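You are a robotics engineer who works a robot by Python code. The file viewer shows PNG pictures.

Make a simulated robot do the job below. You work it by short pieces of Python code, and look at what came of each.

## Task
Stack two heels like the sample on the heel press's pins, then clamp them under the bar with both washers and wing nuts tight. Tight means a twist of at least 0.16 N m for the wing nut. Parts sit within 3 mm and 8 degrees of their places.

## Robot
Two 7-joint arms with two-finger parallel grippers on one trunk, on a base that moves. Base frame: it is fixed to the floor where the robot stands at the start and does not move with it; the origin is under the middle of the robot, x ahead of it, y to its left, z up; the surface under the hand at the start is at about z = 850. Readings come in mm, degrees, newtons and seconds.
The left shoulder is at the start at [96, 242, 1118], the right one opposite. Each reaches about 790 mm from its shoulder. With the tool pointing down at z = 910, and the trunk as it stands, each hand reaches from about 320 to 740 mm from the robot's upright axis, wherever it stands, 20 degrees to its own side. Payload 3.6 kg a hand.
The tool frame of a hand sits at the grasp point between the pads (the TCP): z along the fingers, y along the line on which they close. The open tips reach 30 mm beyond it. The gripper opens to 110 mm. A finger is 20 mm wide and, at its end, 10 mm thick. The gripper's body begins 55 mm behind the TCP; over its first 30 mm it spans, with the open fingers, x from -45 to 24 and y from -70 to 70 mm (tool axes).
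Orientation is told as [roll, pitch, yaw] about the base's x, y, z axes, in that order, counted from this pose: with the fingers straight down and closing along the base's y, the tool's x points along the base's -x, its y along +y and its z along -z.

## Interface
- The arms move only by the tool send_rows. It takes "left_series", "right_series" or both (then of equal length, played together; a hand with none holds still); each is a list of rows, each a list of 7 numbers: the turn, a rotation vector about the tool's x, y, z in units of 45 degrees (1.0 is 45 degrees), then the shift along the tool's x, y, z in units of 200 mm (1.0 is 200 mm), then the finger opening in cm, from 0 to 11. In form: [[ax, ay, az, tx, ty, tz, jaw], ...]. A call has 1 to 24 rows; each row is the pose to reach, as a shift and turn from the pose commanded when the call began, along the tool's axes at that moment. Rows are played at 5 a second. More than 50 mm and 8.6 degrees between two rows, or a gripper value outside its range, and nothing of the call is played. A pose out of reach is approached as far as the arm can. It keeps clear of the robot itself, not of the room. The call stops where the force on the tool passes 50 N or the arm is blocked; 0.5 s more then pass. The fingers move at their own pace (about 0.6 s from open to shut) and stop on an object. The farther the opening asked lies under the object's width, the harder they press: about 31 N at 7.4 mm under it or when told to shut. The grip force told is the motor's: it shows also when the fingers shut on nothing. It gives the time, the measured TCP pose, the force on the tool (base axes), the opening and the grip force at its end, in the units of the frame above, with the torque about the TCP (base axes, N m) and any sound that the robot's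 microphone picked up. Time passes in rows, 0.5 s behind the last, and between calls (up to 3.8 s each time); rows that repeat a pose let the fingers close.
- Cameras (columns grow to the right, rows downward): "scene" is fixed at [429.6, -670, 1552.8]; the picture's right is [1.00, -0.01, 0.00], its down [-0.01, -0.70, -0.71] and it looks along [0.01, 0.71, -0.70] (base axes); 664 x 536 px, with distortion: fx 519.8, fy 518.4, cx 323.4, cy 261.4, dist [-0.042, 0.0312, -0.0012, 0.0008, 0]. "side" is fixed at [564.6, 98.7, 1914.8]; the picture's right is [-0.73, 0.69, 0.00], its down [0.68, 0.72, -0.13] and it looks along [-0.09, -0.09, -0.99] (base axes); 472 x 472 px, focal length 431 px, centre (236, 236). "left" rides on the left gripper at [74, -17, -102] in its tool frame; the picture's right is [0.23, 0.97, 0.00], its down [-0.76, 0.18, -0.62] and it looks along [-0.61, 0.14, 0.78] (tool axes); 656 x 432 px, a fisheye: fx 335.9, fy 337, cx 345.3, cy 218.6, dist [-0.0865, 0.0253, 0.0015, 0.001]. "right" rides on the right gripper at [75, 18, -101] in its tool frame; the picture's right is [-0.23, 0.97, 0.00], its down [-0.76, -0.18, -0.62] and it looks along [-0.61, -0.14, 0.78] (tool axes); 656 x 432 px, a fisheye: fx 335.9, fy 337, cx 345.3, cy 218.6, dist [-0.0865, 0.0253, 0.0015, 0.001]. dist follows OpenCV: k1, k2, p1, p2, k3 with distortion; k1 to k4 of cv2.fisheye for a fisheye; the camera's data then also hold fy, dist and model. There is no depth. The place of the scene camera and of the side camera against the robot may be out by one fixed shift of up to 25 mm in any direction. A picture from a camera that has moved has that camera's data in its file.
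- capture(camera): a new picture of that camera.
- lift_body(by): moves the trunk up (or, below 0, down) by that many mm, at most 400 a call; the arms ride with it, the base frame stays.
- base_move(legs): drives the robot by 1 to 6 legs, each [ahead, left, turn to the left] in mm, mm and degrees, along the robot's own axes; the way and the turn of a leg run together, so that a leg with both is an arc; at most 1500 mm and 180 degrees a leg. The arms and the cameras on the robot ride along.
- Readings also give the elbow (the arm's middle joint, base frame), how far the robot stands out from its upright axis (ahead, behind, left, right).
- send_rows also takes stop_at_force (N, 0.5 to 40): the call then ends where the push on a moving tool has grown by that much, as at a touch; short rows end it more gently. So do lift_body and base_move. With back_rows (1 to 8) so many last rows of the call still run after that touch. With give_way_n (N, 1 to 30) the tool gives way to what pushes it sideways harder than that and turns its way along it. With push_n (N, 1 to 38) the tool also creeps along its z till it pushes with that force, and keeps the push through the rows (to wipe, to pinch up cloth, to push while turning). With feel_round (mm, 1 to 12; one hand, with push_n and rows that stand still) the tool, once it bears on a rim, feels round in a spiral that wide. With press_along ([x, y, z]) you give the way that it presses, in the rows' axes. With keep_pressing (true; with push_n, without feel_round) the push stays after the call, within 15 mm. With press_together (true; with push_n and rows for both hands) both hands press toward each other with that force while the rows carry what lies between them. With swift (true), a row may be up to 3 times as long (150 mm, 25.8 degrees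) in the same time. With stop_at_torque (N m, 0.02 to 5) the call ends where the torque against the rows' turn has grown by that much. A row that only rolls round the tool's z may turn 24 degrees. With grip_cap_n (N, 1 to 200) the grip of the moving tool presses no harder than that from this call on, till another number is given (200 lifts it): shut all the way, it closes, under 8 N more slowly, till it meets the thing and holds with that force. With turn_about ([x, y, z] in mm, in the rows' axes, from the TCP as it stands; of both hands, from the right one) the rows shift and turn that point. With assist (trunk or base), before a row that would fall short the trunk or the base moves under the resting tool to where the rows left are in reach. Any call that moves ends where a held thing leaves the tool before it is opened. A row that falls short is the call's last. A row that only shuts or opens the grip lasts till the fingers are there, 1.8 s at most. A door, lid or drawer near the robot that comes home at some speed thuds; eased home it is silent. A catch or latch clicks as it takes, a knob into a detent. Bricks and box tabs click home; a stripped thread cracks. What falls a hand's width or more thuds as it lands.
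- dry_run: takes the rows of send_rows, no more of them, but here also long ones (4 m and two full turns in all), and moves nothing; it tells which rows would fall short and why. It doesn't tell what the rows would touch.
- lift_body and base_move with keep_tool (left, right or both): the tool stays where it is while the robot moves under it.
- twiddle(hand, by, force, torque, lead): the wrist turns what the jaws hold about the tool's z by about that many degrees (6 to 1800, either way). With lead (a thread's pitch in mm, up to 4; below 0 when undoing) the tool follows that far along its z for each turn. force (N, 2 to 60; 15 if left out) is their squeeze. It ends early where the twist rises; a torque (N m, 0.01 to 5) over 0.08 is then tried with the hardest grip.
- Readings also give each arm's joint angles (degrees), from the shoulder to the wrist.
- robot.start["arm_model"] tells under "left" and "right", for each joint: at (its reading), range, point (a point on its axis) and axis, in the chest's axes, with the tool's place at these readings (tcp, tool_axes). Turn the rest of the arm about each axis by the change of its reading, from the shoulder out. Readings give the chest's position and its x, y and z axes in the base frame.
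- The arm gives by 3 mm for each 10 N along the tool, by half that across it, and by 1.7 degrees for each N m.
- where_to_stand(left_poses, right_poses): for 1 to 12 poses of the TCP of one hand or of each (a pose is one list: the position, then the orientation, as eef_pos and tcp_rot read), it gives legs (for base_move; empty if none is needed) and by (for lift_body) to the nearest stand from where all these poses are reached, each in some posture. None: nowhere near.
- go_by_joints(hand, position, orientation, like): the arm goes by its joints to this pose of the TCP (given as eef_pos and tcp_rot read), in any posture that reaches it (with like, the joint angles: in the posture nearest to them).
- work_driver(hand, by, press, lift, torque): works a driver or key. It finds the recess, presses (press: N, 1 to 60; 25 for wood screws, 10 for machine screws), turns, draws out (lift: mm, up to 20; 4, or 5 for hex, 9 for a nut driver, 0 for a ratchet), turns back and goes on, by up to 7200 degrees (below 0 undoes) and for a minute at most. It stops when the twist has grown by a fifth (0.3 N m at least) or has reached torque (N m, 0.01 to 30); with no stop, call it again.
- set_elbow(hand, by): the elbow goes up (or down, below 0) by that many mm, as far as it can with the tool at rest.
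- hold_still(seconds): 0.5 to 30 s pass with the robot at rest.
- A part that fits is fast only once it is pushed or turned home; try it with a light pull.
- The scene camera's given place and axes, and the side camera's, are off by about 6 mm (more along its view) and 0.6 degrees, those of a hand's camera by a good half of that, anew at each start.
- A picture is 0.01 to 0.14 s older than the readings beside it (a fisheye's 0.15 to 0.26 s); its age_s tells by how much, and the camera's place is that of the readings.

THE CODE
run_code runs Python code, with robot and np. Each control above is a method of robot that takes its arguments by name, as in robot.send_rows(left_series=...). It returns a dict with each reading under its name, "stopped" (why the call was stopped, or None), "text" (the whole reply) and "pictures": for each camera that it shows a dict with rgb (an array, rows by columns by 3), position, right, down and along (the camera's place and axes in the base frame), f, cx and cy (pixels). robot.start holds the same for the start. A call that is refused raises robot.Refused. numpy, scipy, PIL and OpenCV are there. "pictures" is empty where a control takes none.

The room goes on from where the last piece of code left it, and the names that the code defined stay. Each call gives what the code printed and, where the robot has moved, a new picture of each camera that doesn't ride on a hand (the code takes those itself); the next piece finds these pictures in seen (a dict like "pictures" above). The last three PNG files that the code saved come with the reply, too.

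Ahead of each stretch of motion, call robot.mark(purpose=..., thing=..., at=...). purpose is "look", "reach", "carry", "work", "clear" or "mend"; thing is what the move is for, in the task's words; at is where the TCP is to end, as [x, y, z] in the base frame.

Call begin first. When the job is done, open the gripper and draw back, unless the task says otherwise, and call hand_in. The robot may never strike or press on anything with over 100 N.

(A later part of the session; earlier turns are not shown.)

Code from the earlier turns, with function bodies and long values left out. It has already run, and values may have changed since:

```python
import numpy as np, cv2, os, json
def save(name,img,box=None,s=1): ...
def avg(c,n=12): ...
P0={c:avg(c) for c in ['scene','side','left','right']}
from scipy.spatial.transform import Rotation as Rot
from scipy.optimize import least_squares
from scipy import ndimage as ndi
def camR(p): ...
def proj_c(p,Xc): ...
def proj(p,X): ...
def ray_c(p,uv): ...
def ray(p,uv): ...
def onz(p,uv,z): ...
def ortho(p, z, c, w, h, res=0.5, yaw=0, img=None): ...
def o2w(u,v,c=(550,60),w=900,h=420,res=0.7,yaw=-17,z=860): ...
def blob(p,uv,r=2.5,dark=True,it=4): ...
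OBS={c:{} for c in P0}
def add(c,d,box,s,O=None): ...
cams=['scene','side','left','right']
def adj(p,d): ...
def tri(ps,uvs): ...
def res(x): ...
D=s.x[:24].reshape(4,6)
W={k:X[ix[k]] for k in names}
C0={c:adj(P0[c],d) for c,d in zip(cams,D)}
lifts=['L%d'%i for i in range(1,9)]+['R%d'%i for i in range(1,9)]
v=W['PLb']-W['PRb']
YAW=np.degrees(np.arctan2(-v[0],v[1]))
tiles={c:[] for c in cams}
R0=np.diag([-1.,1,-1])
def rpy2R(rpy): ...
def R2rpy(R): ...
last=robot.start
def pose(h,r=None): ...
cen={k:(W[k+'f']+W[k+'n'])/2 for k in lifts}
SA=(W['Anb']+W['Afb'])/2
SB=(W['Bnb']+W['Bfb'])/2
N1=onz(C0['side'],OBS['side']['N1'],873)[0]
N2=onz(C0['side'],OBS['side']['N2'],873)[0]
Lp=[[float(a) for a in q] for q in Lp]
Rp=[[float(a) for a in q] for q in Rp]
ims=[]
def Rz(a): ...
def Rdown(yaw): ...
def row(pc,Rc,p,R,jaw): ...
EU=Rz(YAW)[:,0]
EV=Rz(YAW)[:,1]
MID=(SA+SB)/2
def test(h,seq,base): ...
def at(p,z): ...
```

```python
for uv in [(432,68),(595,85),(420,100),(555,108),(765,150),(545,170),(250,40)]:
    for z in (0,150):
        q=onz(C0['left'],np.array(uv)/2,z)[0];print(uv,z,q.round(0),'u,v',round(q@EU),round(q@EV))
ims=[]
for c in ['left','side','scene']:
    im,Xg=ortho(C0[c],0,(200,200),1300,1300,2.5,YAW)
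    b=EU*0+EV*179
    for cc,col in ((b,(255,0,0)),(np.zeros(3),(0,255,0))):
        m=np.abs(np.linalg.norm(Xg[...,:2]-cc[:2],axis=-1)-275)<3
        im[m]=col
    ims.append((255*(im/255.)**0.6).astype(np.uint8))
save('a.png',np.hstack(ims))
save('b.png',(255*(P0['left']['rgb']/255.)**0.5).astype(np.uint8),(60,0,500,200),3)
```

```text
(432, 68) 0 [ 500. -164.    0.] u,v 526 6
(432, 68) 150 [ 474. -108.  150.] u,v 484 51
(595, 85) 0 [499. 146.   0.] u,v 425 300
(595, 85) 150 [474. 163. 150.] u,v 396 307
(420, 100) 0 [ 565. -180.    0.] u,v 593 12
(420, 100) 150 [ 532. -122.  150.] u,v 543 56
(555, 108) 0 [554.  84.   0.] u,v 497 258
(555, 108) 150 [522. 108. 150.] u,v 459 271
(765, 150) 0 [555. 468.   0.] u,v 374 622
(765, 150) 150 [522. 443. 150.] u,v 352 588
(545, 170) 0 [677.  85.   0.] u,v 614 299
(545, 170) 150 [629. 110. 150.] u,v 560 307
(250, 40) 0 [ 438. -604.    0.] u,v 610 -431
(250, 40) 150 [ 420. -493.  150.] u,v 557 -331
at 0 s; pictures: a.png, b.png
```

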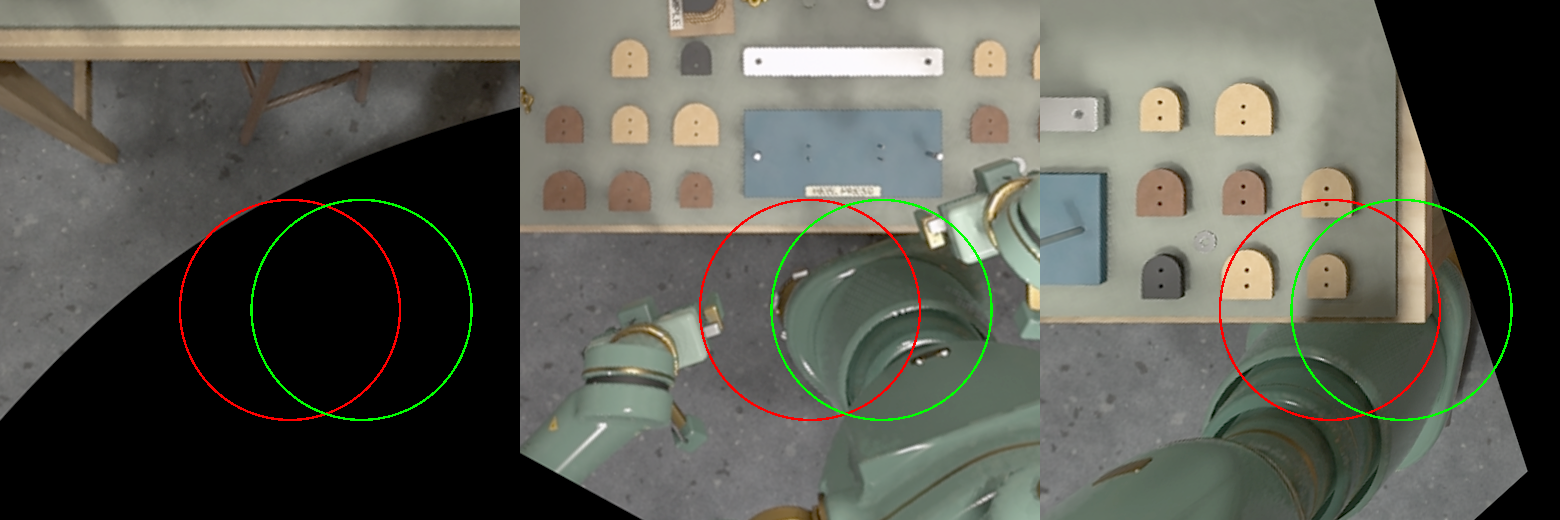

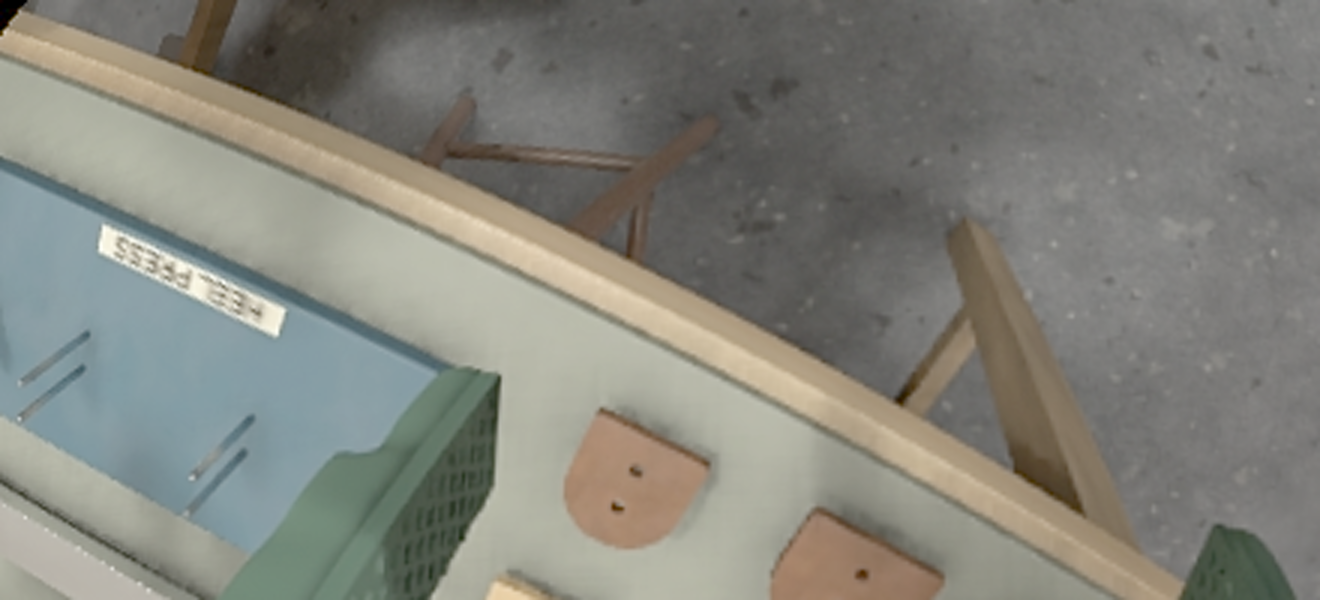

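```python
robot.mark(purpose='reach',thing='heel press',at=[505,326,1078])
r=robot.base_move(legs=[[28,178,-18.6]]);last=r
print(r['text'])
SH=[dict(h=h,pic=P0[h],pose=pose(h,robot.start),obs=OBS[h]) for h in ('left','right')]
def shot(h,n=6):
    p=avg(h,n);return dict(h=h,pic=p,pose=pose(h),obs={})
sl=shot('left');sr=shot('right')
for s_ in (sl,sr):
    p,R=s_['pose'];print(R.T@(s_['pic']['position']-p),(camR(s_['pic'])@R).round(4))
save('a.png',sl['pic']['rgb'],s=2);save('b.png',sr['pic']['rgb'],s=2)
```

```text
time_s: 1.6
left_eef_pos: [504.2, 324.1, 1077.8]
left_tcp_rot: [0.0, 0.0, -18.6]
left_wrist_force: [-0.2, -0.7, 0.3]
left_moment: [-0.01, -0.02, 0.03]
left_width: 110.0
left_grip_force: 0.0
left_joint angles: [127.8, 68.5, -86.7, 126.8, 163.8, -133.6, 111.5]
left_elbow: [435.4, 590.6, 1185.2]
right_eef_pos: [418.8, -25.0, 1173.3]
right_tcp_rot: [0.0, -0.1, -18.7]
right_wrist_force: [-0.2, -0.3, -0.8]
right_moment: [0.02, 0.01, -0.01]
right_width: 110.2
right_grip_force: 0.0
right_joint angles: [142.9, 23.3, -92.7, 99.5, -91.5, 119.6, -143.0]
right_elbow: [252.6, -255.1, 1315.0]
trunk travel left (down, up): [-235.0, 528.0]
robot x, y, heading: [56.5, 169.6, -18.5]
stands out: [464.0, 299.0, 586.0, 398.0]
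chest position: [127.7, 143.1, 1122.0]
chest axes: [[0.9258, -0.3129, -0.2121], [0.3203, 0.9473, 0.0006], [0.2007, -0.0685, 0.9772]]
[  72.33750348  -16.43093395 -101.6       ] [[ 2.272e-01  9.738e-01 -4.000e-04]
 [-7.623e-01  1.776e-01 -6.223e-01]
 [-6.060e-01  1.417e-01  7.828e-01]]
[  75.1747021    18.62530003 -100.0313569 ] [[-2.286e-01  9.735e-01 -5.000e-04]
 [-7.621e-01 -1.792e-01 -6.221e-01]
 [-6.057e-01 -1.418e-01  7.829e-01]]
at 2 s; pictures: scene, side, a.png, b.png
```

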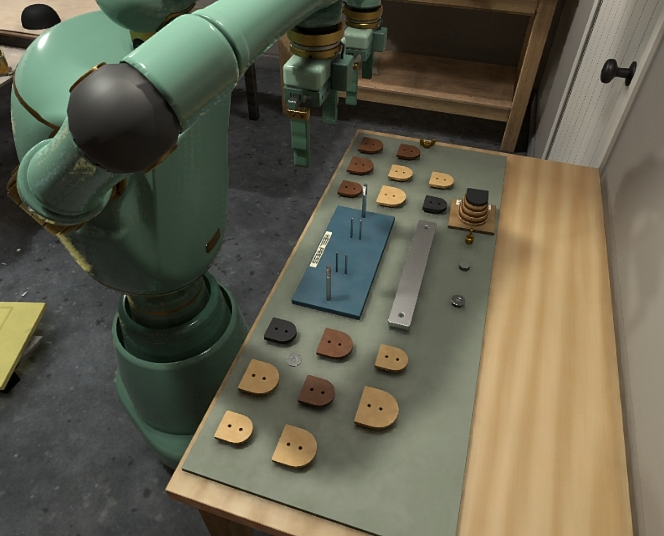

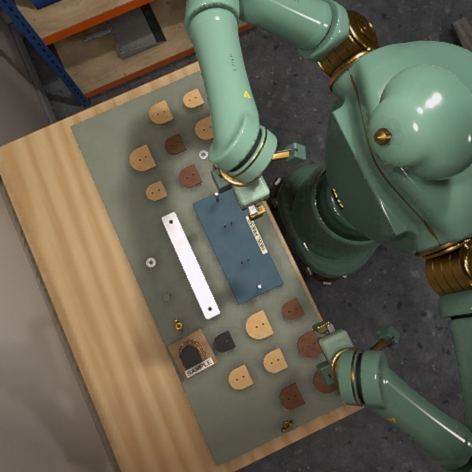

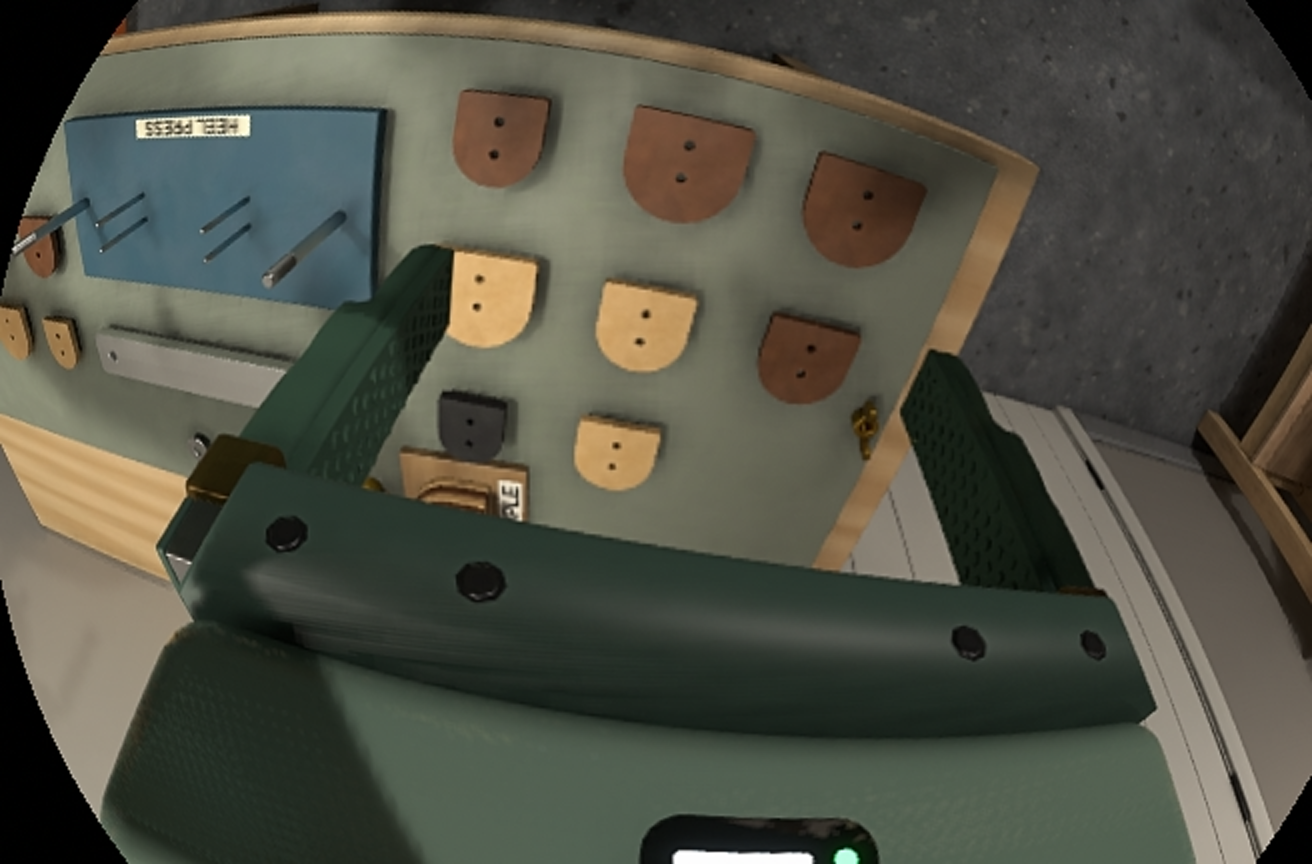

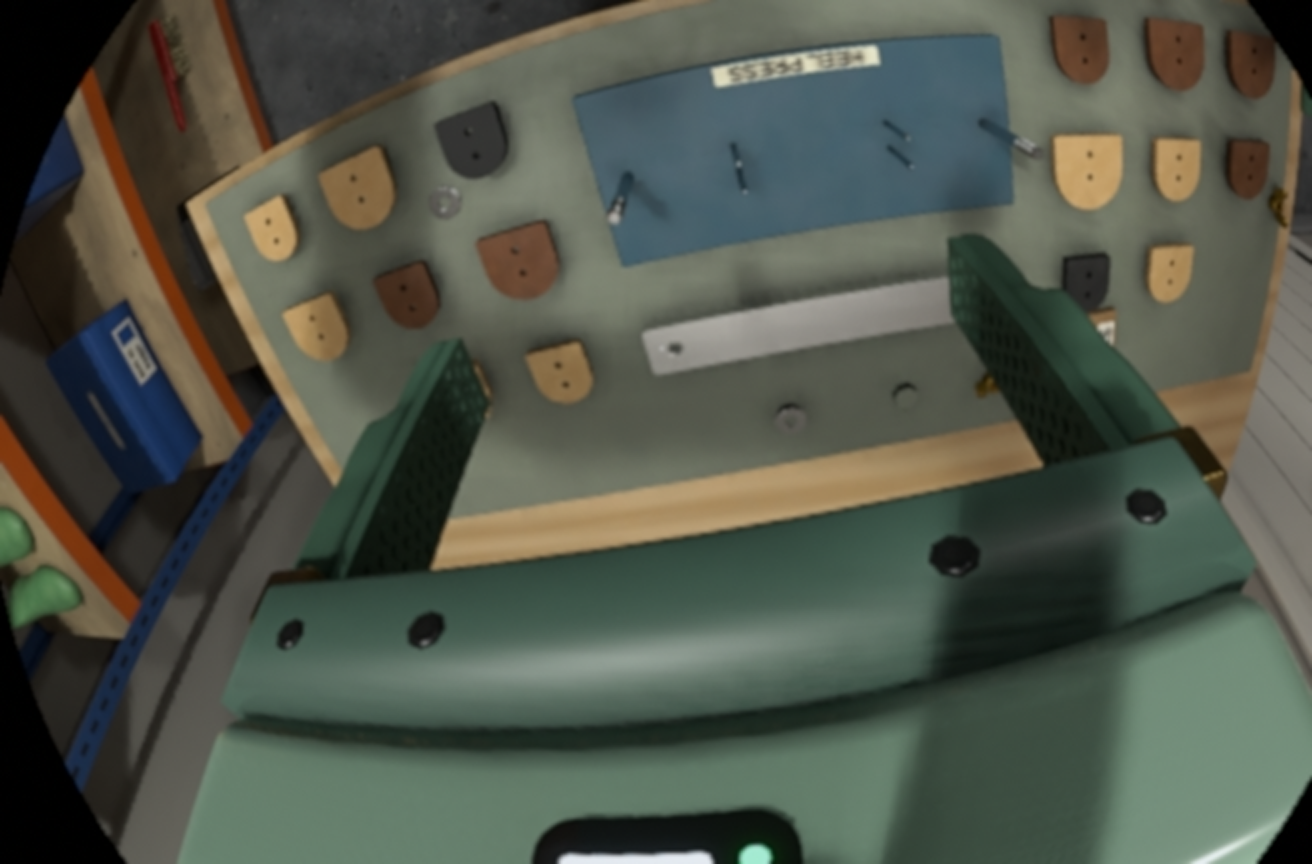

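```python
SH+= [sl,sr]
from scipy.spatial.transform import Slerp
CAMT={'left':np.array([74,-17,-102.]),'right':np.array([75,18,-101.])}
CMD={}
for s_ in (sl,sr):
    h=s_['h'];R=Rdown(-18.6);CMD[h]=dict(p=(s_['pose'][0]+s_['pic']['position']-R@CAMT[h])/2,R=R,j=110.)
def curve(pts,rad=30):
    pts=[np.array(p,float) for p in pts];out=[pts[0]]
    for i in range(1,len(pts)-1):
        a,b,c=pts[i-1:i+2];la=np.linalg.norm(b-a);lc=np.linalg.norm(c-b)
        if la<1e-6 or lc<1e-6: continue
        ra=min(rad,la*(0.5 if i>1 else 0.8));rc=min(rad,lc*(0.5 if i<len(pts)-2 else 0.8))
        p0=b+(a-b)/la*ra;p2=b+(c-b)/lc*rc
        for t in np.linspace(0,1,12): out.append((1-t)**2*p0+2*t*(1-t)*b+t*t*p2)
    out.append(pts[-1]);out=np.array(out)
    s=np.r_[0,np.cumsum(np.linalg.norm(np.diff(out,axis=0),axis=1))];return out,s
def prof(n,a=0.3):
    t=np.arange(1,n+1)/n;v=1/(1-a)
    return np.where(t<a,v*t*t/(2*a),np.where(t>1-a,1-v*(1-t)**2/(2*a),v*(t-a/2)))
def nrows(h,pts,R=None,step=44,rad=30):
    c=CMD[h];out,s=curve([c['p']]+list(pts),rad)
    ang=0 if R is None else np.degrees(Rot.from_matrix(c['R'].T@R).magnitude())
    return max(2,int(np.ceil(max(s[-1]/step,ang/8)/0.7)))
def plan(h,pts,R=None,j=None,n=None,rad=30,jw=(0,0.8),rw=(0,1),start=None,step=44):
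    c=CMD[h] if start is None else start
    R=c['R'] if R is None else R;j=c['j'] if j is None else j
    out,s=curve([c['p']]+list(pts),rad)
    if n is None:
        ang=np.degrees(Rot.from_matrix(c['R'].T@R).magnitude())/(rw[1]-rw[0])
        n=max(2,int(np.ceil(max(s[-1]/step,ang/8)/0.7)))
    f=prof(n);sl_=Slerp([0,1],Rot.from_matrix([c['R'],R]));seq=[]
    for x in f:
        p=np.array([np.interp(x*s[-1],s,out[:,i]) for i in range(3)])
        jj=c['j']+(j-c['j'])*np.clip((x-jw[0])/(jw[1]-jw[0]),0,1)
        seq.append(dict(p=p,R=sl_(np.clip((x-rw[0])/(rw[1]-rw[0]),0,1)).as_matrix(),j=jj))
    return seq
LOG=[]
def send(seqs,dry=False,quiet=False,**kw):
    global last
    n=max(len(s) for s in seqs.values());args={}
    for h,s in seqs.items():
        s=list(s)+[s[-1]]*(n-len(s));c=CMD[h]
        args[h+'_series']=[row(c['p'],c['R'],q['p'],q['R'],q['j']) for q in s]
    if dry: return robot.dry_run(**args)['text']
    r=robot.send_rows(**args,**kw);last=r
    for h,s in seqs.items():
        CMD[h]=dict(s[-1])
        if r['stopped']:
            p,R=pose(h);CMD[h]['p']=p
    LOG.append((r,{h:dict(CMD[h]) for h in CMD}))
    if not quiet:
        print('t',r['time_s'],'stopped:',r['stopped'],[ (k,r[k]) for k in r if k not in robot.start and k not in('pictures',)])
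        for h in seqs: print(' ',h,r[h+'_eef_pos'],r[h+'_tcp_rot'],'cmd',CMD[h]['p'].round(1),'F',r[h+'_wrist_force'],'w',r[h+'_width'],'g',r[h+'_grip_force'])
    return r
RD=Rdown(YAW)
def mark(purpose,thing,p): robot.mark(purpose=purpose,thing=thing,at=[round(float(a),1) for a in p])
gl=at(cen['L5']-7*EU,945);gr=at(cen['R2']-7*EU,945)
n=max(nrows('left',[gl+[0,0,45],gl]),nrows('right',[gr+[0,0,60],gr]))
seqs={'left':plan('left',[gl+[0,0,45],gl],RD,76,n,rad=60),'right':plan('right',[gr+[0,0,60],gr],RD,76,n,rad=60)}
print(n,send(seqs,dry=True))
mark('reach','largest tan heel lifts',gl)
send(seqs)
sl=shot('left');sr=shot('right');SH+=[sl,sr]
for s_ in (sl,sr):
    s_['cmd']=dict(CMD[s_['h']])
    p,R=s_['pose'];print(R.T@(s_['pic']['position']-p),RD.T@(s_['pic']['position']-CMD[s_['h']]['p']))
print(last['text'])
save('a.png',sl['pic']['rgb'],s=2);save('b.png',sr['pic']['rgb'],s=2)
```

```text
12 every row is in reach
t 5.1 stopped: None [("left joints allow a turn about the tool's z of", [310.0, -100.0]), ("right joints allow a turn about the tool's z of", [360.0, 0.0])]
  left [559.6, 210.7, 946.0] [-0.1, 0.2, -19.0] cmd [558.1 208.5 945. ] F [-0.7, -0.1, 0.3] w 76.0 g 0.1
  right [486.5, -279.7, 944.3] [0.0, 0.2, -18.8] cmd [ 485.6 -280.9  945. ] F [-0.9, 0.7, -0.9] w 76.0 g 0.1
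[  75.57942765  -17.30098584 -101.80675815] [  74.54023742  -14.31763293 -103.1       ]
[  75.82193519   17.51287199 -100.63594516] [  75.02009948   18.9594281  -100.2       ]
time_s: 5.1
left_eef_pos: [559.6, 210.7, 946.0]
left_tcp_rot: [-0.1, 0.2, -19.0]
left_wrist_force: [-0.7, -0.1, 0.3]
left_moment: [-0.01, -0.03, -0.01]
left_width: 76.0
left_grip_force: 0.1
left_joint angles: [102.3, 48.2, -86.5, 115.7, 129.4, -113.9, 104.8]
left_elbow: [508.7, 496.9, 1119.9]
right_eef_pos: [486.5, -279.7, 944.3]
right_tcp_rot: [0.0, 0.2, -18.8]
right_wrist_force: [-0.9, 0.7, -0.9]
right_moment: [-0.01, 0.04, -0.01]
right_width: 76.0
right_grip_force: 0.1
right_joint angles: [119.6, 48.0, -111.9, 92.6, -108.1, 96.9, -167.9]
right_elbow: [211.6, -363.6, 1177.6]
left joints allow a turn about the tool's z of: [310.0, -100.0]
right joints allow a turn about the tool's z of: [360.0, 0.0]
trunk travel left (down, up): [-235.0, 528.0]
robot x, y, heading: [56.3, 169.3, -18.4]
stands out: [599.0, 299.0, 518.0, 530.0]
chest position: [128.0, 144.5, 1121.6]
chest axes: [[0.9259, -0.312, -0.2127], [0.3193, 0.9476, 0.0], [0.2016, -0.068, 0.9771]]
at 5 s; pictures: scene, side, a.png, b.png
```

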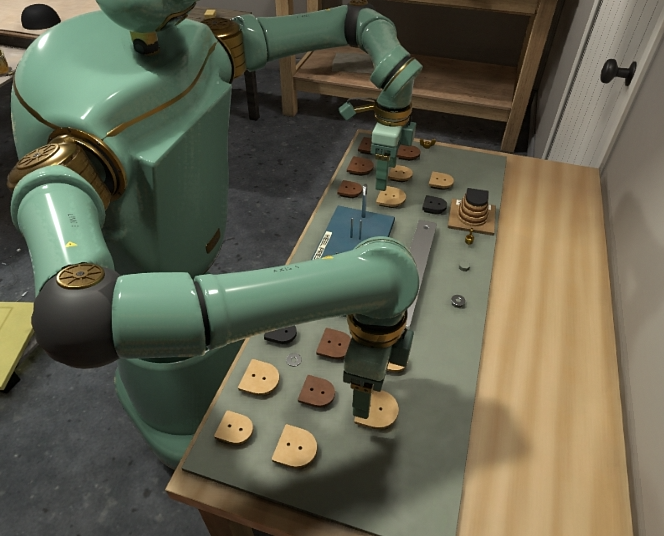

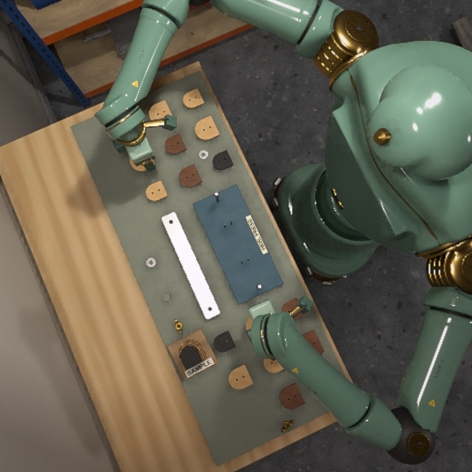

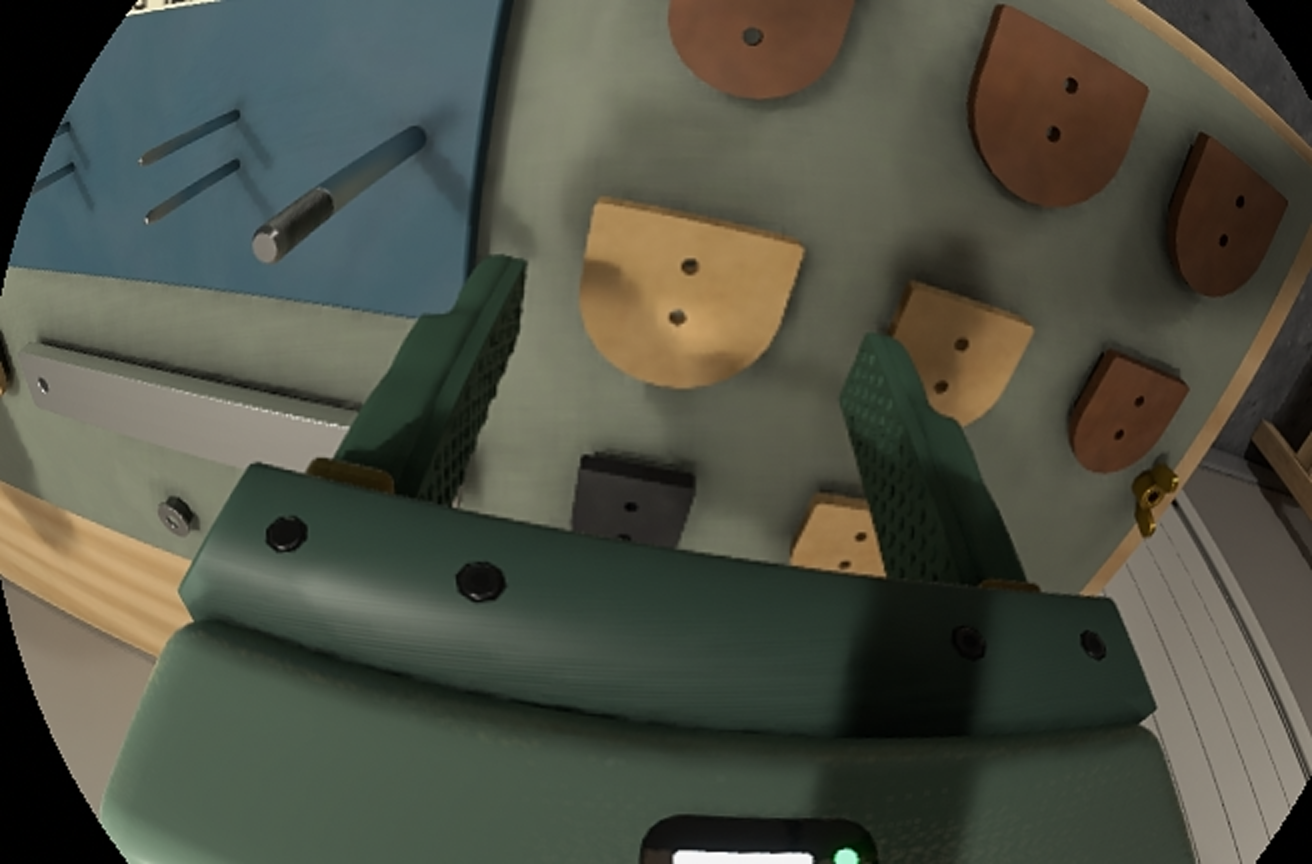

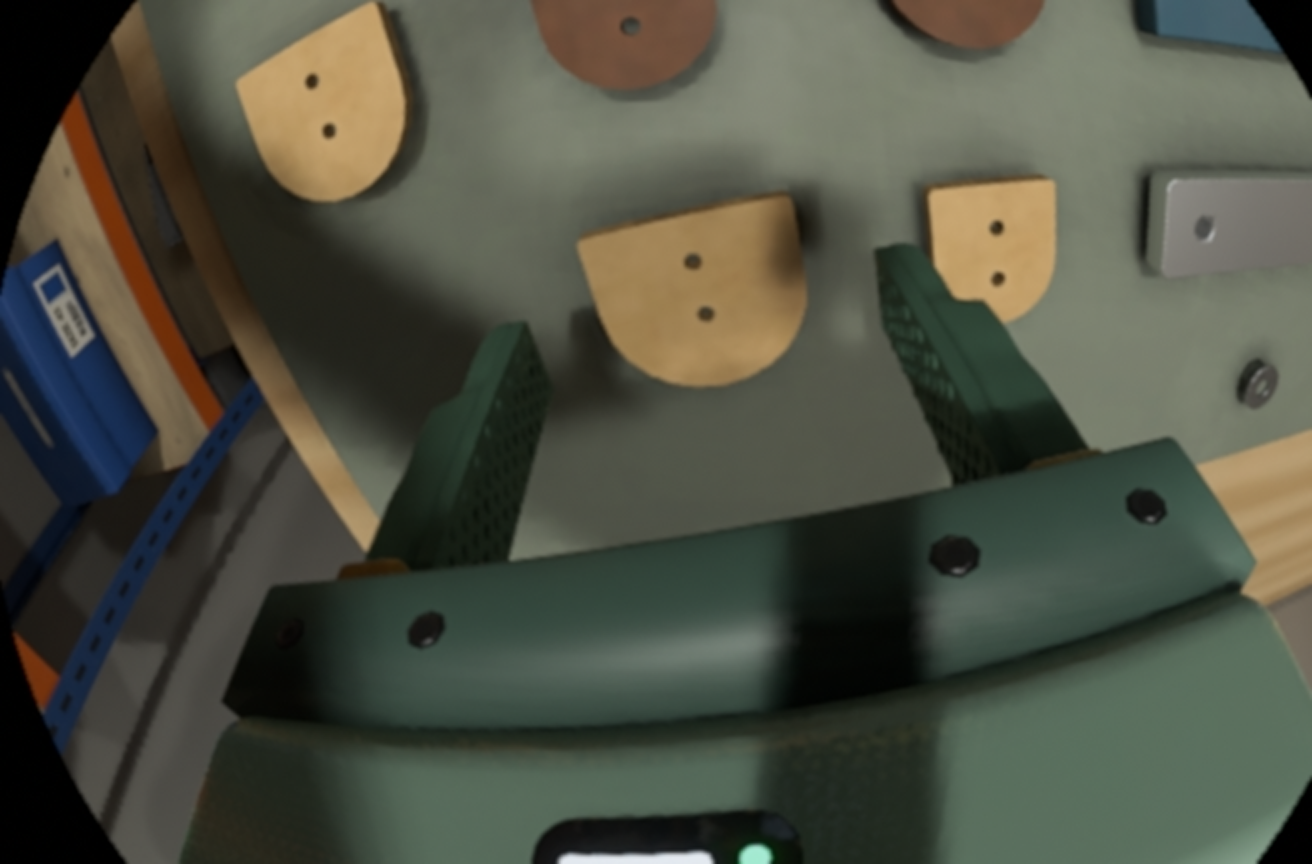

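```python
def patch(p,c,size,res,yaw=None,img=None):
    return ortho(p,c[2],c,size,size,res,YAW if yaw is None else yaw,img=(p['rgb'].astype(np.float32) if img is None else img))
def inimg(p,uv,m=4):
    H_,W_=p['rgb'].shape[:2];uv=np.atleast_2d(uv)
    ok=(uv[:,0]>m)&(uv[:,0]<W_-m)&(uv[:,1]>m)&(uv[:,1]<H_-m)
    if p.get('model')=='fisheye': ok&=np.hypot(uv[:,0]-p['cx'],uv[:,1]-p['cy'])<335
    return ok
def hole(p,c,search=2.5,r0=2.2,res=0.15):
    """centre of a round hole in the level plane through c; gives pixel, quality"""
    half=search+r0+1.5
    im,Xg=patch(p,c,2*half,res);im=np.log(np.clip(im,0,None)+12)
    im=ndi.gaussian_filter(im,(1.2,1.2,0));n=im.shape[0];c0=(n-1)/2
    an=np.linspace(0,2*np.pi,32,endpoint=False);dx,dy=np.cos(an),np.sin(an)
    def samp(x,y): return np.stack([ndi.map_coordinates(im[...,i],[y,x],order=1,mode='nearest') for i in range(3)],-1)
    g=np.arange(-search,search+.01,0.3)/res;GX,GY=np.meshgrid(g+c0,g+c0)
    a=samp(GX[...,None]+dx*(r0+.8)/res,GY[...,None]+dy*(r0+.8)/res)-samp(GX[...,None]+dx*(r0-.8)/res,GY[...,None]+dy*(r0-.8)/res)
    sc=np.sqrt(np.linalg.norm(a,axis=-1)).mean(-1)**2
    i=np.unravel_index(sc.argmax(),sc.shape);x,y=GX[i],GY[i]
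    rs=np.arange(r0-1.0,r0+1.01,0.05)
    for it in range(3):
        pr=samp(x+dx[:,None]*rs/res,y+dy[:,None]*rs/res)
        gr=np.linalg.norm(np.gradient(np.exp(pr*0.6),axis=1),axis=-1)
        w=np.clip(gr-0.6*gr.max(1,keepdims=True),0,None)+1e-9;rr=(w*rs).sum(1)/w.sum(1)
        A=np.c_[dx,dy,np.ones(32)];wt=np.ones(32)
        for k in range(4):
            q=np.linalg.lstsq(A*wt[:,None],rr*wt,rcond=None)[0];e=rr-A@q;wt=1/np.sqrt(1+(e/0.12)**2)
        x+=q[0]/res;y+=q[1]/res
    Xw=np.array([ndi.map_coordinates(Xg[...,i],[[y],[x]],order=1,mode='nearest')[0] for i in range(3)])
    return proj(p,Xw)[0],dict(X=Xw,sc=sc.max(),r=q[2],e=np.median(np.abs(e)),im=im,xy=(x,y))
GRIPMASK={}
def gripmask(h,w,shape=(432,656)):
    m=np.zeros(shape,np.uint8);pc=HE[h]
    def poly(P_):
        uv=proj(pc,np.array(P_,float));cv2.fillConvexPoly(m,cv2.convexHull(np.round(uv).astype(np.int32)),1)
    for sy in(-1,1):
        poly([(x,sy*(w/2+y),z) for x in(-11,11) for y,z in((-1,31),(11,31),(-1,0),(17,0),(-1,-30),(18,-30),(-1,-55),(18,-55))])
    b={'left':[(0,300),(70,260),(110,215),(250,244),(420,278),(560,290),(656,330),(656,432),(0,432)],'right':[(0,330),(130,285),(300,268),(450,243),(600,208),(656,260),(656,432),(0,432)]}[h]
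    cv2.fillPoly(m,[np.array(b,np.int32)],1);return m
# hand-eye: camera in the tool frame
HE={}
for h in('left','right'):
    q={k:v for k,v in P0[h].items() if k!='rgb'};q['position']=CAMT[h].copy()
    Rs=[camR(s_['pic'])@s_['pose'][1] for s_ in SH if s_['h']==h]
    q['right'],q['down'],q['along']=Rot.from_matrix(Rs).mean().as_matrix();HE[h]=q
def camat(h,p,R,rgb=None,he=None):
    he=HE[h] if he is None else he
    q=dict(he);q['position']=p+R@he['position'];q['right'],q['down'],q['along']=camR(he)@R.T;q['rgb']=rgb;return q
HE0={h:dict(HE[h]) for h in HE}
def readpose(s_):
    h=s_['h'];p,R=s_['pose'];R2=camR(s_['pic']).T@camR(HE0[h]);Rm=Rot.from_matrix([R,R2]).mean().as_matrix()
    return (p+s_['pic']['position']-Rm@CAMT[h])/2,Rm
def pnp(p,obs,W_,sig=(3,.4),px=0.3):
    ks=[k for k in obs if k in W_];Xs=np.array([W_[k] for k in ks]);U=np.array([obs[k] for k in ks])
    f=lambda d:np.r_[(proj(adj(p,d),Xs)-U).ravel()/px,d/np.repeat(sig,3)]
    s=least_squares(f,np.zeros(6),loss='cauchy',f_scale=2);s=least_squares(f,s.x,loss='cauchy',f_scale=1.5)
    return adj(p,s.x),s.x,dict(zip(ks,s.fun[:-6].reshape(-1,2)*px))
present=set(lifts)
def find_holes(s_,cam,search,w,rmax=420):
    h=s_['h'];m=gripmask(h,w) if h in HE else None;out={};info={}
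    for k in sorted(present):
        for e in 'fn':
            c=W[k+e];uv=proj(cam,c)
            if not inimg(cam,uv,6)[0]: continue
            if m is not None and (np.linalg.norm(c-cam['position'])>rmax or m[int(uv[0,1]),int(uv[0,0])]): continue
            u,i=hole(cam,c,search);info[k+e]=i
            if i['sc']>0.08 and i['e']<0.2: out[k+e]=u
    return out,info
for i,s_ in enumerate(SH):
    s_['w']=110 if i<4 else 76
    cam=camat(s_['h'],*readpose(s_),s_['pic']['rgb'])
    o,info=find_holes(s_,cam,6,s_['w'],520)
    cam,d,e=pnp(cam,o,W,(4,.4),0.6)
    o,info=find_holes(s_,cam,1.5,s_['w'],520)
    cam,d,e=pnp(cam,o,W,(4,.4))
    s_['cam']=cam;s_['holes']=o
    print(i,s_['h'],d.round(2),len(o),' '.join('%s(%.1f r%.1f)'%(k,np.linalg.norm(e[k]),info[k]['r']) for k in e))
save('a.png',SH[4]['pic']['rgb'],(50,40,230,150),7)
save('b.png',SH[2]['pic']['rgb'],(0,40,210,170),6)
save('c.png',SH[3]['pic']['rgb'],(280,10,530,140),5)
```

```text
0 left [-0.41  0.42 -0.17 -0.06 -0.07 -0.02] 10 L4f(0.1 r2.0) L4n(0.3 r2.1) L5f(0.0 r2.1) L5n(0.1 r2.0) L6f(0.2 r2.3) L6n(0.0 r2.1) L7f(0.3 r1.7) L7n(0.1 r2.3) L8f(0.1 r1.8) L8n(0.1 r2.2)
1 right [ 1.48 -0.06  0.38  0.02  0.2  -0.02] 18 L8f(0.1 r2.0) L8n(0.1 r2.1) R1f(0.1 r2.1) R1n(0.2 r2.0) R2f(0.1 r2.1) R2n(0.1 r2.2) R3f(0.4 r1.9) R3n(0.3 r2.0) R4f(0.2 r2.0) R4n(0.3 r2.0) R5f(0.1 r2.1) R5n(0.1 r2.1) R6f(0.3 r1.7) R6n(0.1 r1.8) R7f(0.1 r2.0) R7n(0.0 r1.9) R8f(0.2 r2.0) R8n(0.1 r2.1)
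2 left [-0.34  0.4  -0.49 -0.08 -0.08  0.02] 15 L1f(0.2 r2.1) L1n(0.3 r2.0) L2f(1.6 r1.9) L2n(1.4 r1.8) L3n(0.4 r2.1) L4f(0.3 r1.9) L4n(0.2 r1.8) L5f(0.2 r2.0) L5n(0.2 r1.9) L6f(0.4 r1.8) L6n(0.2 r2.3) L7f(0.4 r2.3) L7n(0.2 r2.3) L8f(0.2 r2.2) L8n(0.2 r2.3)
3 right [ 1.24 -0.29  0.32  0.05  0.18 -0.  ] 17 L2n(0.7 r2.1) L5f(0.2 r2.1) L5n(0.2 r2.1) L8f(0.1 r2.0) L8n(0.2 r1.9) R1f(0.1 r2.1) R1n(0.2 r2.1) R3f(0.3 r2.0) R3n(0.5 r2.1) R4f(0.1 r2.2) R4n(0.3 r2.1) R6f(1.0 r1.9) R6n(0.2 r1.8) R7f(0.3 r2.0) R7n(0.2 r2.1) R8f(0.2 r2.1) R8n(0.1 r2.2)
4 left [-0.39  0.1  -0.19 -0.02 -0.13 -0.  ] 12 L2n(1.8 r2.2) L3f(0.3 r2.3) L3n(0.4 r2.4) L4f(0.5 r2.4) L4n(0.0 r2.4) L5f(0.3 r2.4) L5n(0.4 r2.4) L6f(0.0 r2.4) L6n(0.1 r2.4) L7f(0.4 r2.4) L7n(0.2 r2.4) L8f(0.4 r2.6)
5 right [ 0.79 -0.09  0.19  0.07  0.23 -0.04] 7 R1f(0.3 r2.1) R1n(0.1 r2.1) R2f(0.2 r2.2) R2n(0.2 r2.3) R4f(0.9 r2.5) R5f(0.2 r2.1) R5n(0.1 r2.0)
at 5 s; pictures: a.png, b.png, c.png
```

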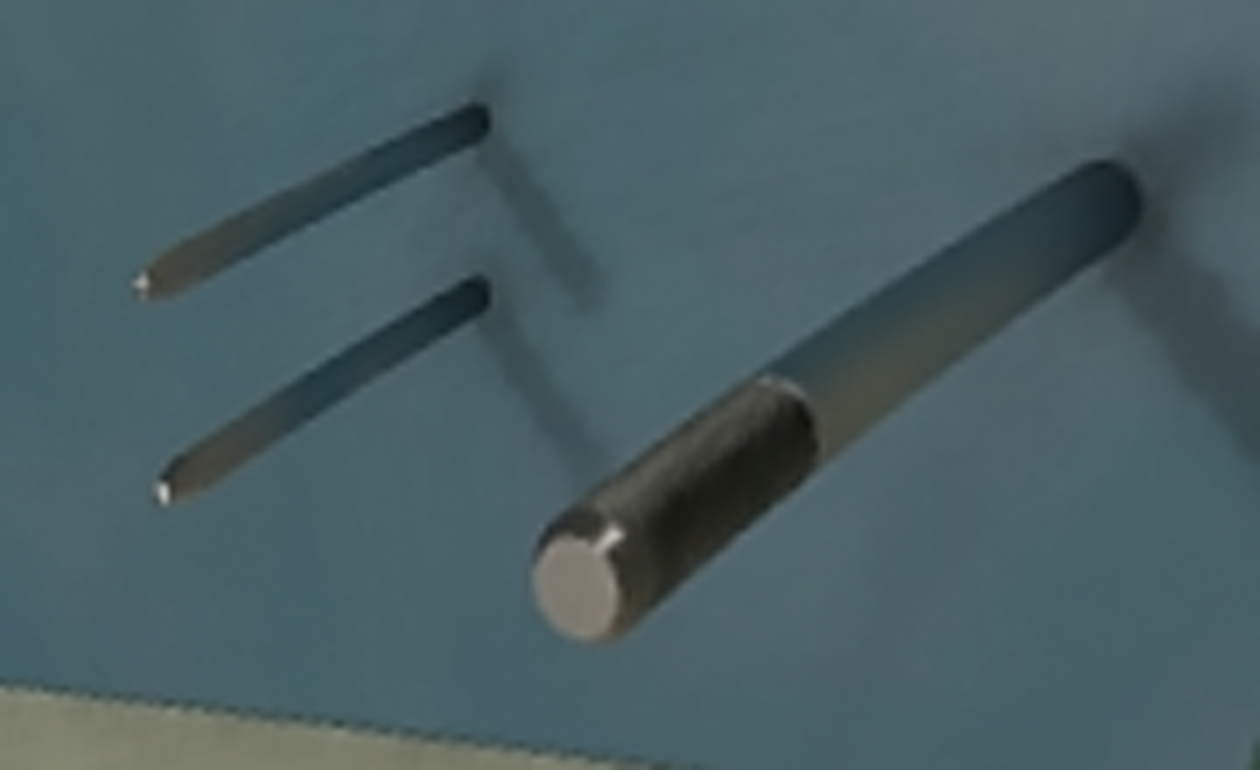

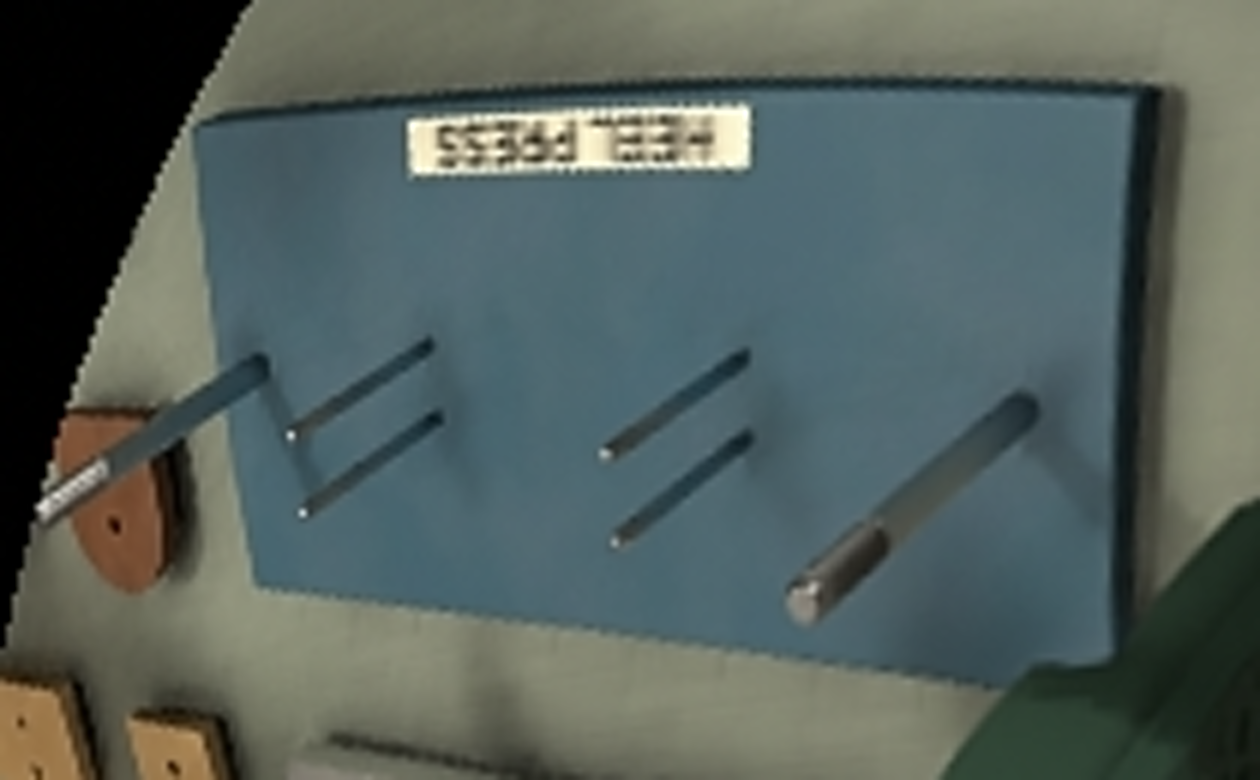

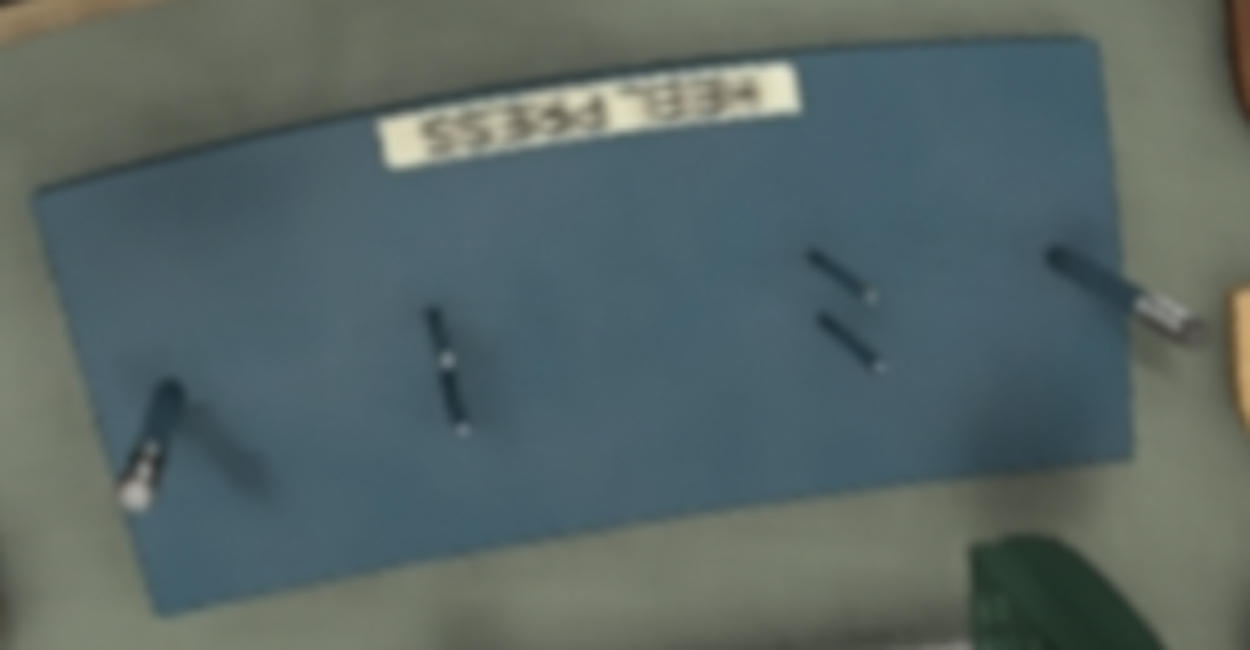

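```python
for s_ in SH:
    s_['man']={k:v for k,v in s_['obs'].items() if k[0] not in 'LR'}
add(None,dict(Anb=(473,121),Ant=(141,285),Afb=(473,294),Aft=(163,490),PLb=(1102,201),PLt=(576,586)),(50,40),7,SH[4]['man'])
add(None,dict(Bnb=(428,345),Bnt=(291,435),Bfb=(436,417),Bft=(303,513),Anb=(743,356),Ant=(605,454),Afb=(745,438),Aft=(615,543),PLb=(1022,408),PLt=(803,603),PRb=(258,364),cRn=(194,129),cRf=(257,584),cLn=(1132,97),labRn=(407,118),labRf=(411,178),labLn=(751,104),labLf=(750,169)),(0,40),6,SH[2]['man'])
add(None,dict(Bnb=(433,313),Bnt=(447,358),Bft=(462,429),Anb=(813,256),Ant=(871,296),Afb=(824,319),Aft=(879,367),PLb=(1056,257),PLt=(1193,330),PRb=(172,390),PRt=(135,494),cRn=(35,197),cRf=(159,616),cLn=(1098,42),cLf=(1133,459),labRn=(376,121),labRf=(388,170),labLn=(794,62),labLf=(803,112)),(280,10),5,SH[3]['man'])
add(None,dict(barR=(42,385),W1=(175,516)),(0,0),2,SH[4]['man'])
add(None,dict(barR=(1205,228),W1=(1262,385)),(0,0),2,SH[5]['man'])
add(None,dict(barR=(675,348),W1=(791,420),W2=(445,202)),(0,0),2,SH[3]['man'])
add(None,dict(barR=(112,357)),(0,0),2,SH[2]['man'])
def press_pts(q):
    x,y,z,yaw,du,dv,ph,pv,Ph=q;R=Rz(yaw);o=np.array([x,y,z]);out={}
    for a,sv in(('A',1),('B',-1)):
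        for e,su in(('n',-1),('f',1)):
            out[a+e+'b']=o+R@[su*du,sv*dv,0];out[a+e+'t']=o+R@[su*du,sv*dv,ph]
    for a,sv in(('PL',1),('PR',-1)):
        out[a+'b']=o+R@[0,sv*pv,0];out[a+'t']=o+R@[0,sv*pv,Ph]
    return out
PQ=np.r_[MID,YAW,8.4,47.6,46.5,114,76.5]
LQ={k:np.r_[cen[k][:2],YAW] for k in lifts};LZ=np.array([877.,880.])
FREE=['W1','W2','barL','barR','cLf','cLn','cRf','cRn','labLf','labLn','labRf','labRn']
def lift_pts(LQ,LZ,du):
    out={}
    for k,q in LQ.items():
        z=LZ[1] if k in('L2','R6') else LZ[0];e=Rz(q[2])[:,0]*du;c=np.array([q[0],q[1],z]);out[k+'f']=c+e;out[k+'n']=c-e
    return out
def BA(shots,verbose=True):
    global PQ,LQ,LZ,W,HE,C0
    nS=len(shots);rp=[readpose(s_) for s_ in shots]
    def un(x):
        i=0
        def take(n):
            nonlocal i;i+=n;return x[i-n:i]
        pq=take(9);lq=dict(zip(lifts,take(48).reshape(16,3)));lz=take(2);fr=dict(zip(FREE,take(3*len(FREE)).reshape(-1,3)))
        he=dict(zip(('left','right'),take(12).reshape(2,6)));fx=dict(zip(('scene','side'),take(12).reshape(2,6)));sd=take(6*nS).reshape(nS,6)
        Wn={**press_pts(pq),**lift_pts(lq,lz,pq[4]),**fr};return pq,lq,lz,Wn,he,fx,sd
    def f(x,info=False):
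        pq,lq,lz,Wn,he,fx,sd=un(x);r=[];cs=[]
        for c in fx:
            ks=[k for k in OBS[c] if k in Wn];r.append((proj(adj(P0[c],fx[c]),[Wn[k] for k in ks])-[OBS[c][k] for k in ks]).ravel()/0.3);r.append(fx[c]/np.repeat([15,.5],3))
        H_={h:adj(HE0[h],he[h]) for h in he}
        for h in he: r.append(he[h]/np.repeat([2,.3],3))
        for s_,(p,R),d in zip(shots,rp,sd):
            cam=adj(camat(s_['h'],p,R,s_['pic']['rgb'],H_[s_['h']]),d);cs.append(cam);r.append(d/np.repeat([.7,.1],3))
            for o,sg in((s_['holes'],0.2),(s_['man'],0.35)):
                ks=[k for k in o if k in Wn]
                if ks: r.append((proj(cam,[Wn[k] for k in ks])-[o[k] for k in ks]).ravel()/sg)
        r.append(np.array([Wn[k][2]-pq[2] for k in FREE if k[0]=='c'])/.2);r.append(np.array([Wn['barL'][2]-Wn['barR'][2]])/.2)
        return (cs,H_) if info else np.concatenate(r)
    x0=np.r_[PQ,np.concatenate([LQ[k] for k in lifts]),LZ,np.concatenate([W[k] for k in FREE]),np.zeros(12),D[0],D[1],np.zeros(6*nS)]
    s=least_squares(f,x0,loss='soft_l1',x_scale='jac',max_nfev=40)
    PQ,LQ,LZ,Wn,he,fx,sd=un(s.x);W.update(Wn);cs,H_=f(s.x,True);HE.update(H_)
    for c in fx:C0[c]=adj(P0[c],fx[c])
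    for s_,c in zip(shots,cs): s_['cam']=c
    if verbose:
        print('rms',np.sqrt(np.mean(s.fun**2)),'press',PQ.round(2),'LZ',LZ.round(2));print({h:he[h].round(2) for h in he});print(sd.round(2))
BA(SH)
for k in lifts: print(k,LQ[k].round(2))
for k in FREE: print(k,W[k].round(1))
save('a.png',np.vstack([np.hstack([SH[i]['pic']['rgb'][y0:y0+70,x0:x0+70] for i,x0,y0 in L_]) for L_ in ([(0,190,110),(0,425,160),(4,220,115),(4,400,155)],[(1,195,160),(1,455,105),(5,225,150),(5,420,110)])]),s=5)
```

```text
rms 1.2643398593390995 press [471.7   29.24 874.43 -18.44   8.46  47.84  46.84 114.49  76.47] LZ [874.71 876.87]
{'left': array([ 2.05,  1.34, -0.53,  0.07, -0.26, -0.27]), 'right': array([-6.15, -3.  ,  0.26, -0.06,  0.5 , -0.35])}
[[-0.08  0.71  0.33 -0.    0.02 -0.02]
 [ 0.27 -0.52 -0.05  0.04 -0.02 -0.05]
 [ 0.52  0.36 -0.06 -0.01  0.03  0.02]
 [ 0.47  0.51 -0.57 -0.01  0.06  0.08]
 [-1.42 -1.47 -0.18 -0.01 -0.08  0.02]
 [-0.39 -0.22  0.63  0.    0.    0.01]]
L1 [682.21 263.42 -16.25]
L2 [654.82 177.92 -18.74]
L3 [625.13 377.73 -18.63]
L4 [597.13 292.15 -18.64]
L5 [565.68 208.02 -18.41]
L6 [538.65 406.84 -18.23]
L7 [509.26 322.82 -18.64]
L8 [484.3  235.53 -18.27]
R1 [ 528.05 -200.32  -18.51]
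R2 [ 495.31 -283.82  -18.63]
R3 [ 441.34 -171.47  -18.35]
R4 [ 414.08 -256.74  -18.04]
R5 [ 383.46 -340.74  -18.5 ]
R6 [ 356.83 -146.51  -15.84]
R7 [ 327.54 -231.59  -18.92]
R8 [ 301.29 -312.89  -18.45]
W1 [653.3 -79.6 868.6]
W2 [ 377.5 -192.1  861.5]
barL [624.7  99.3 879. ]
barR [ 551.1 -118.5  878.9]
cLf [568.2 137.8 874.4]
cLn [456.5 175.4 874.4]
cRf [ 483.  -115.4  874.2]
cRn [371.8 -77.9 874.2]
labLf [443.7  92.2 875. ]
labLn [431.6  96.1 875. ]
labRf [412.1  -3.3 874.5]
labRn [3.997e+02 4.000e-01 8.744e+02]
at 5 s; pictures: a.png
```

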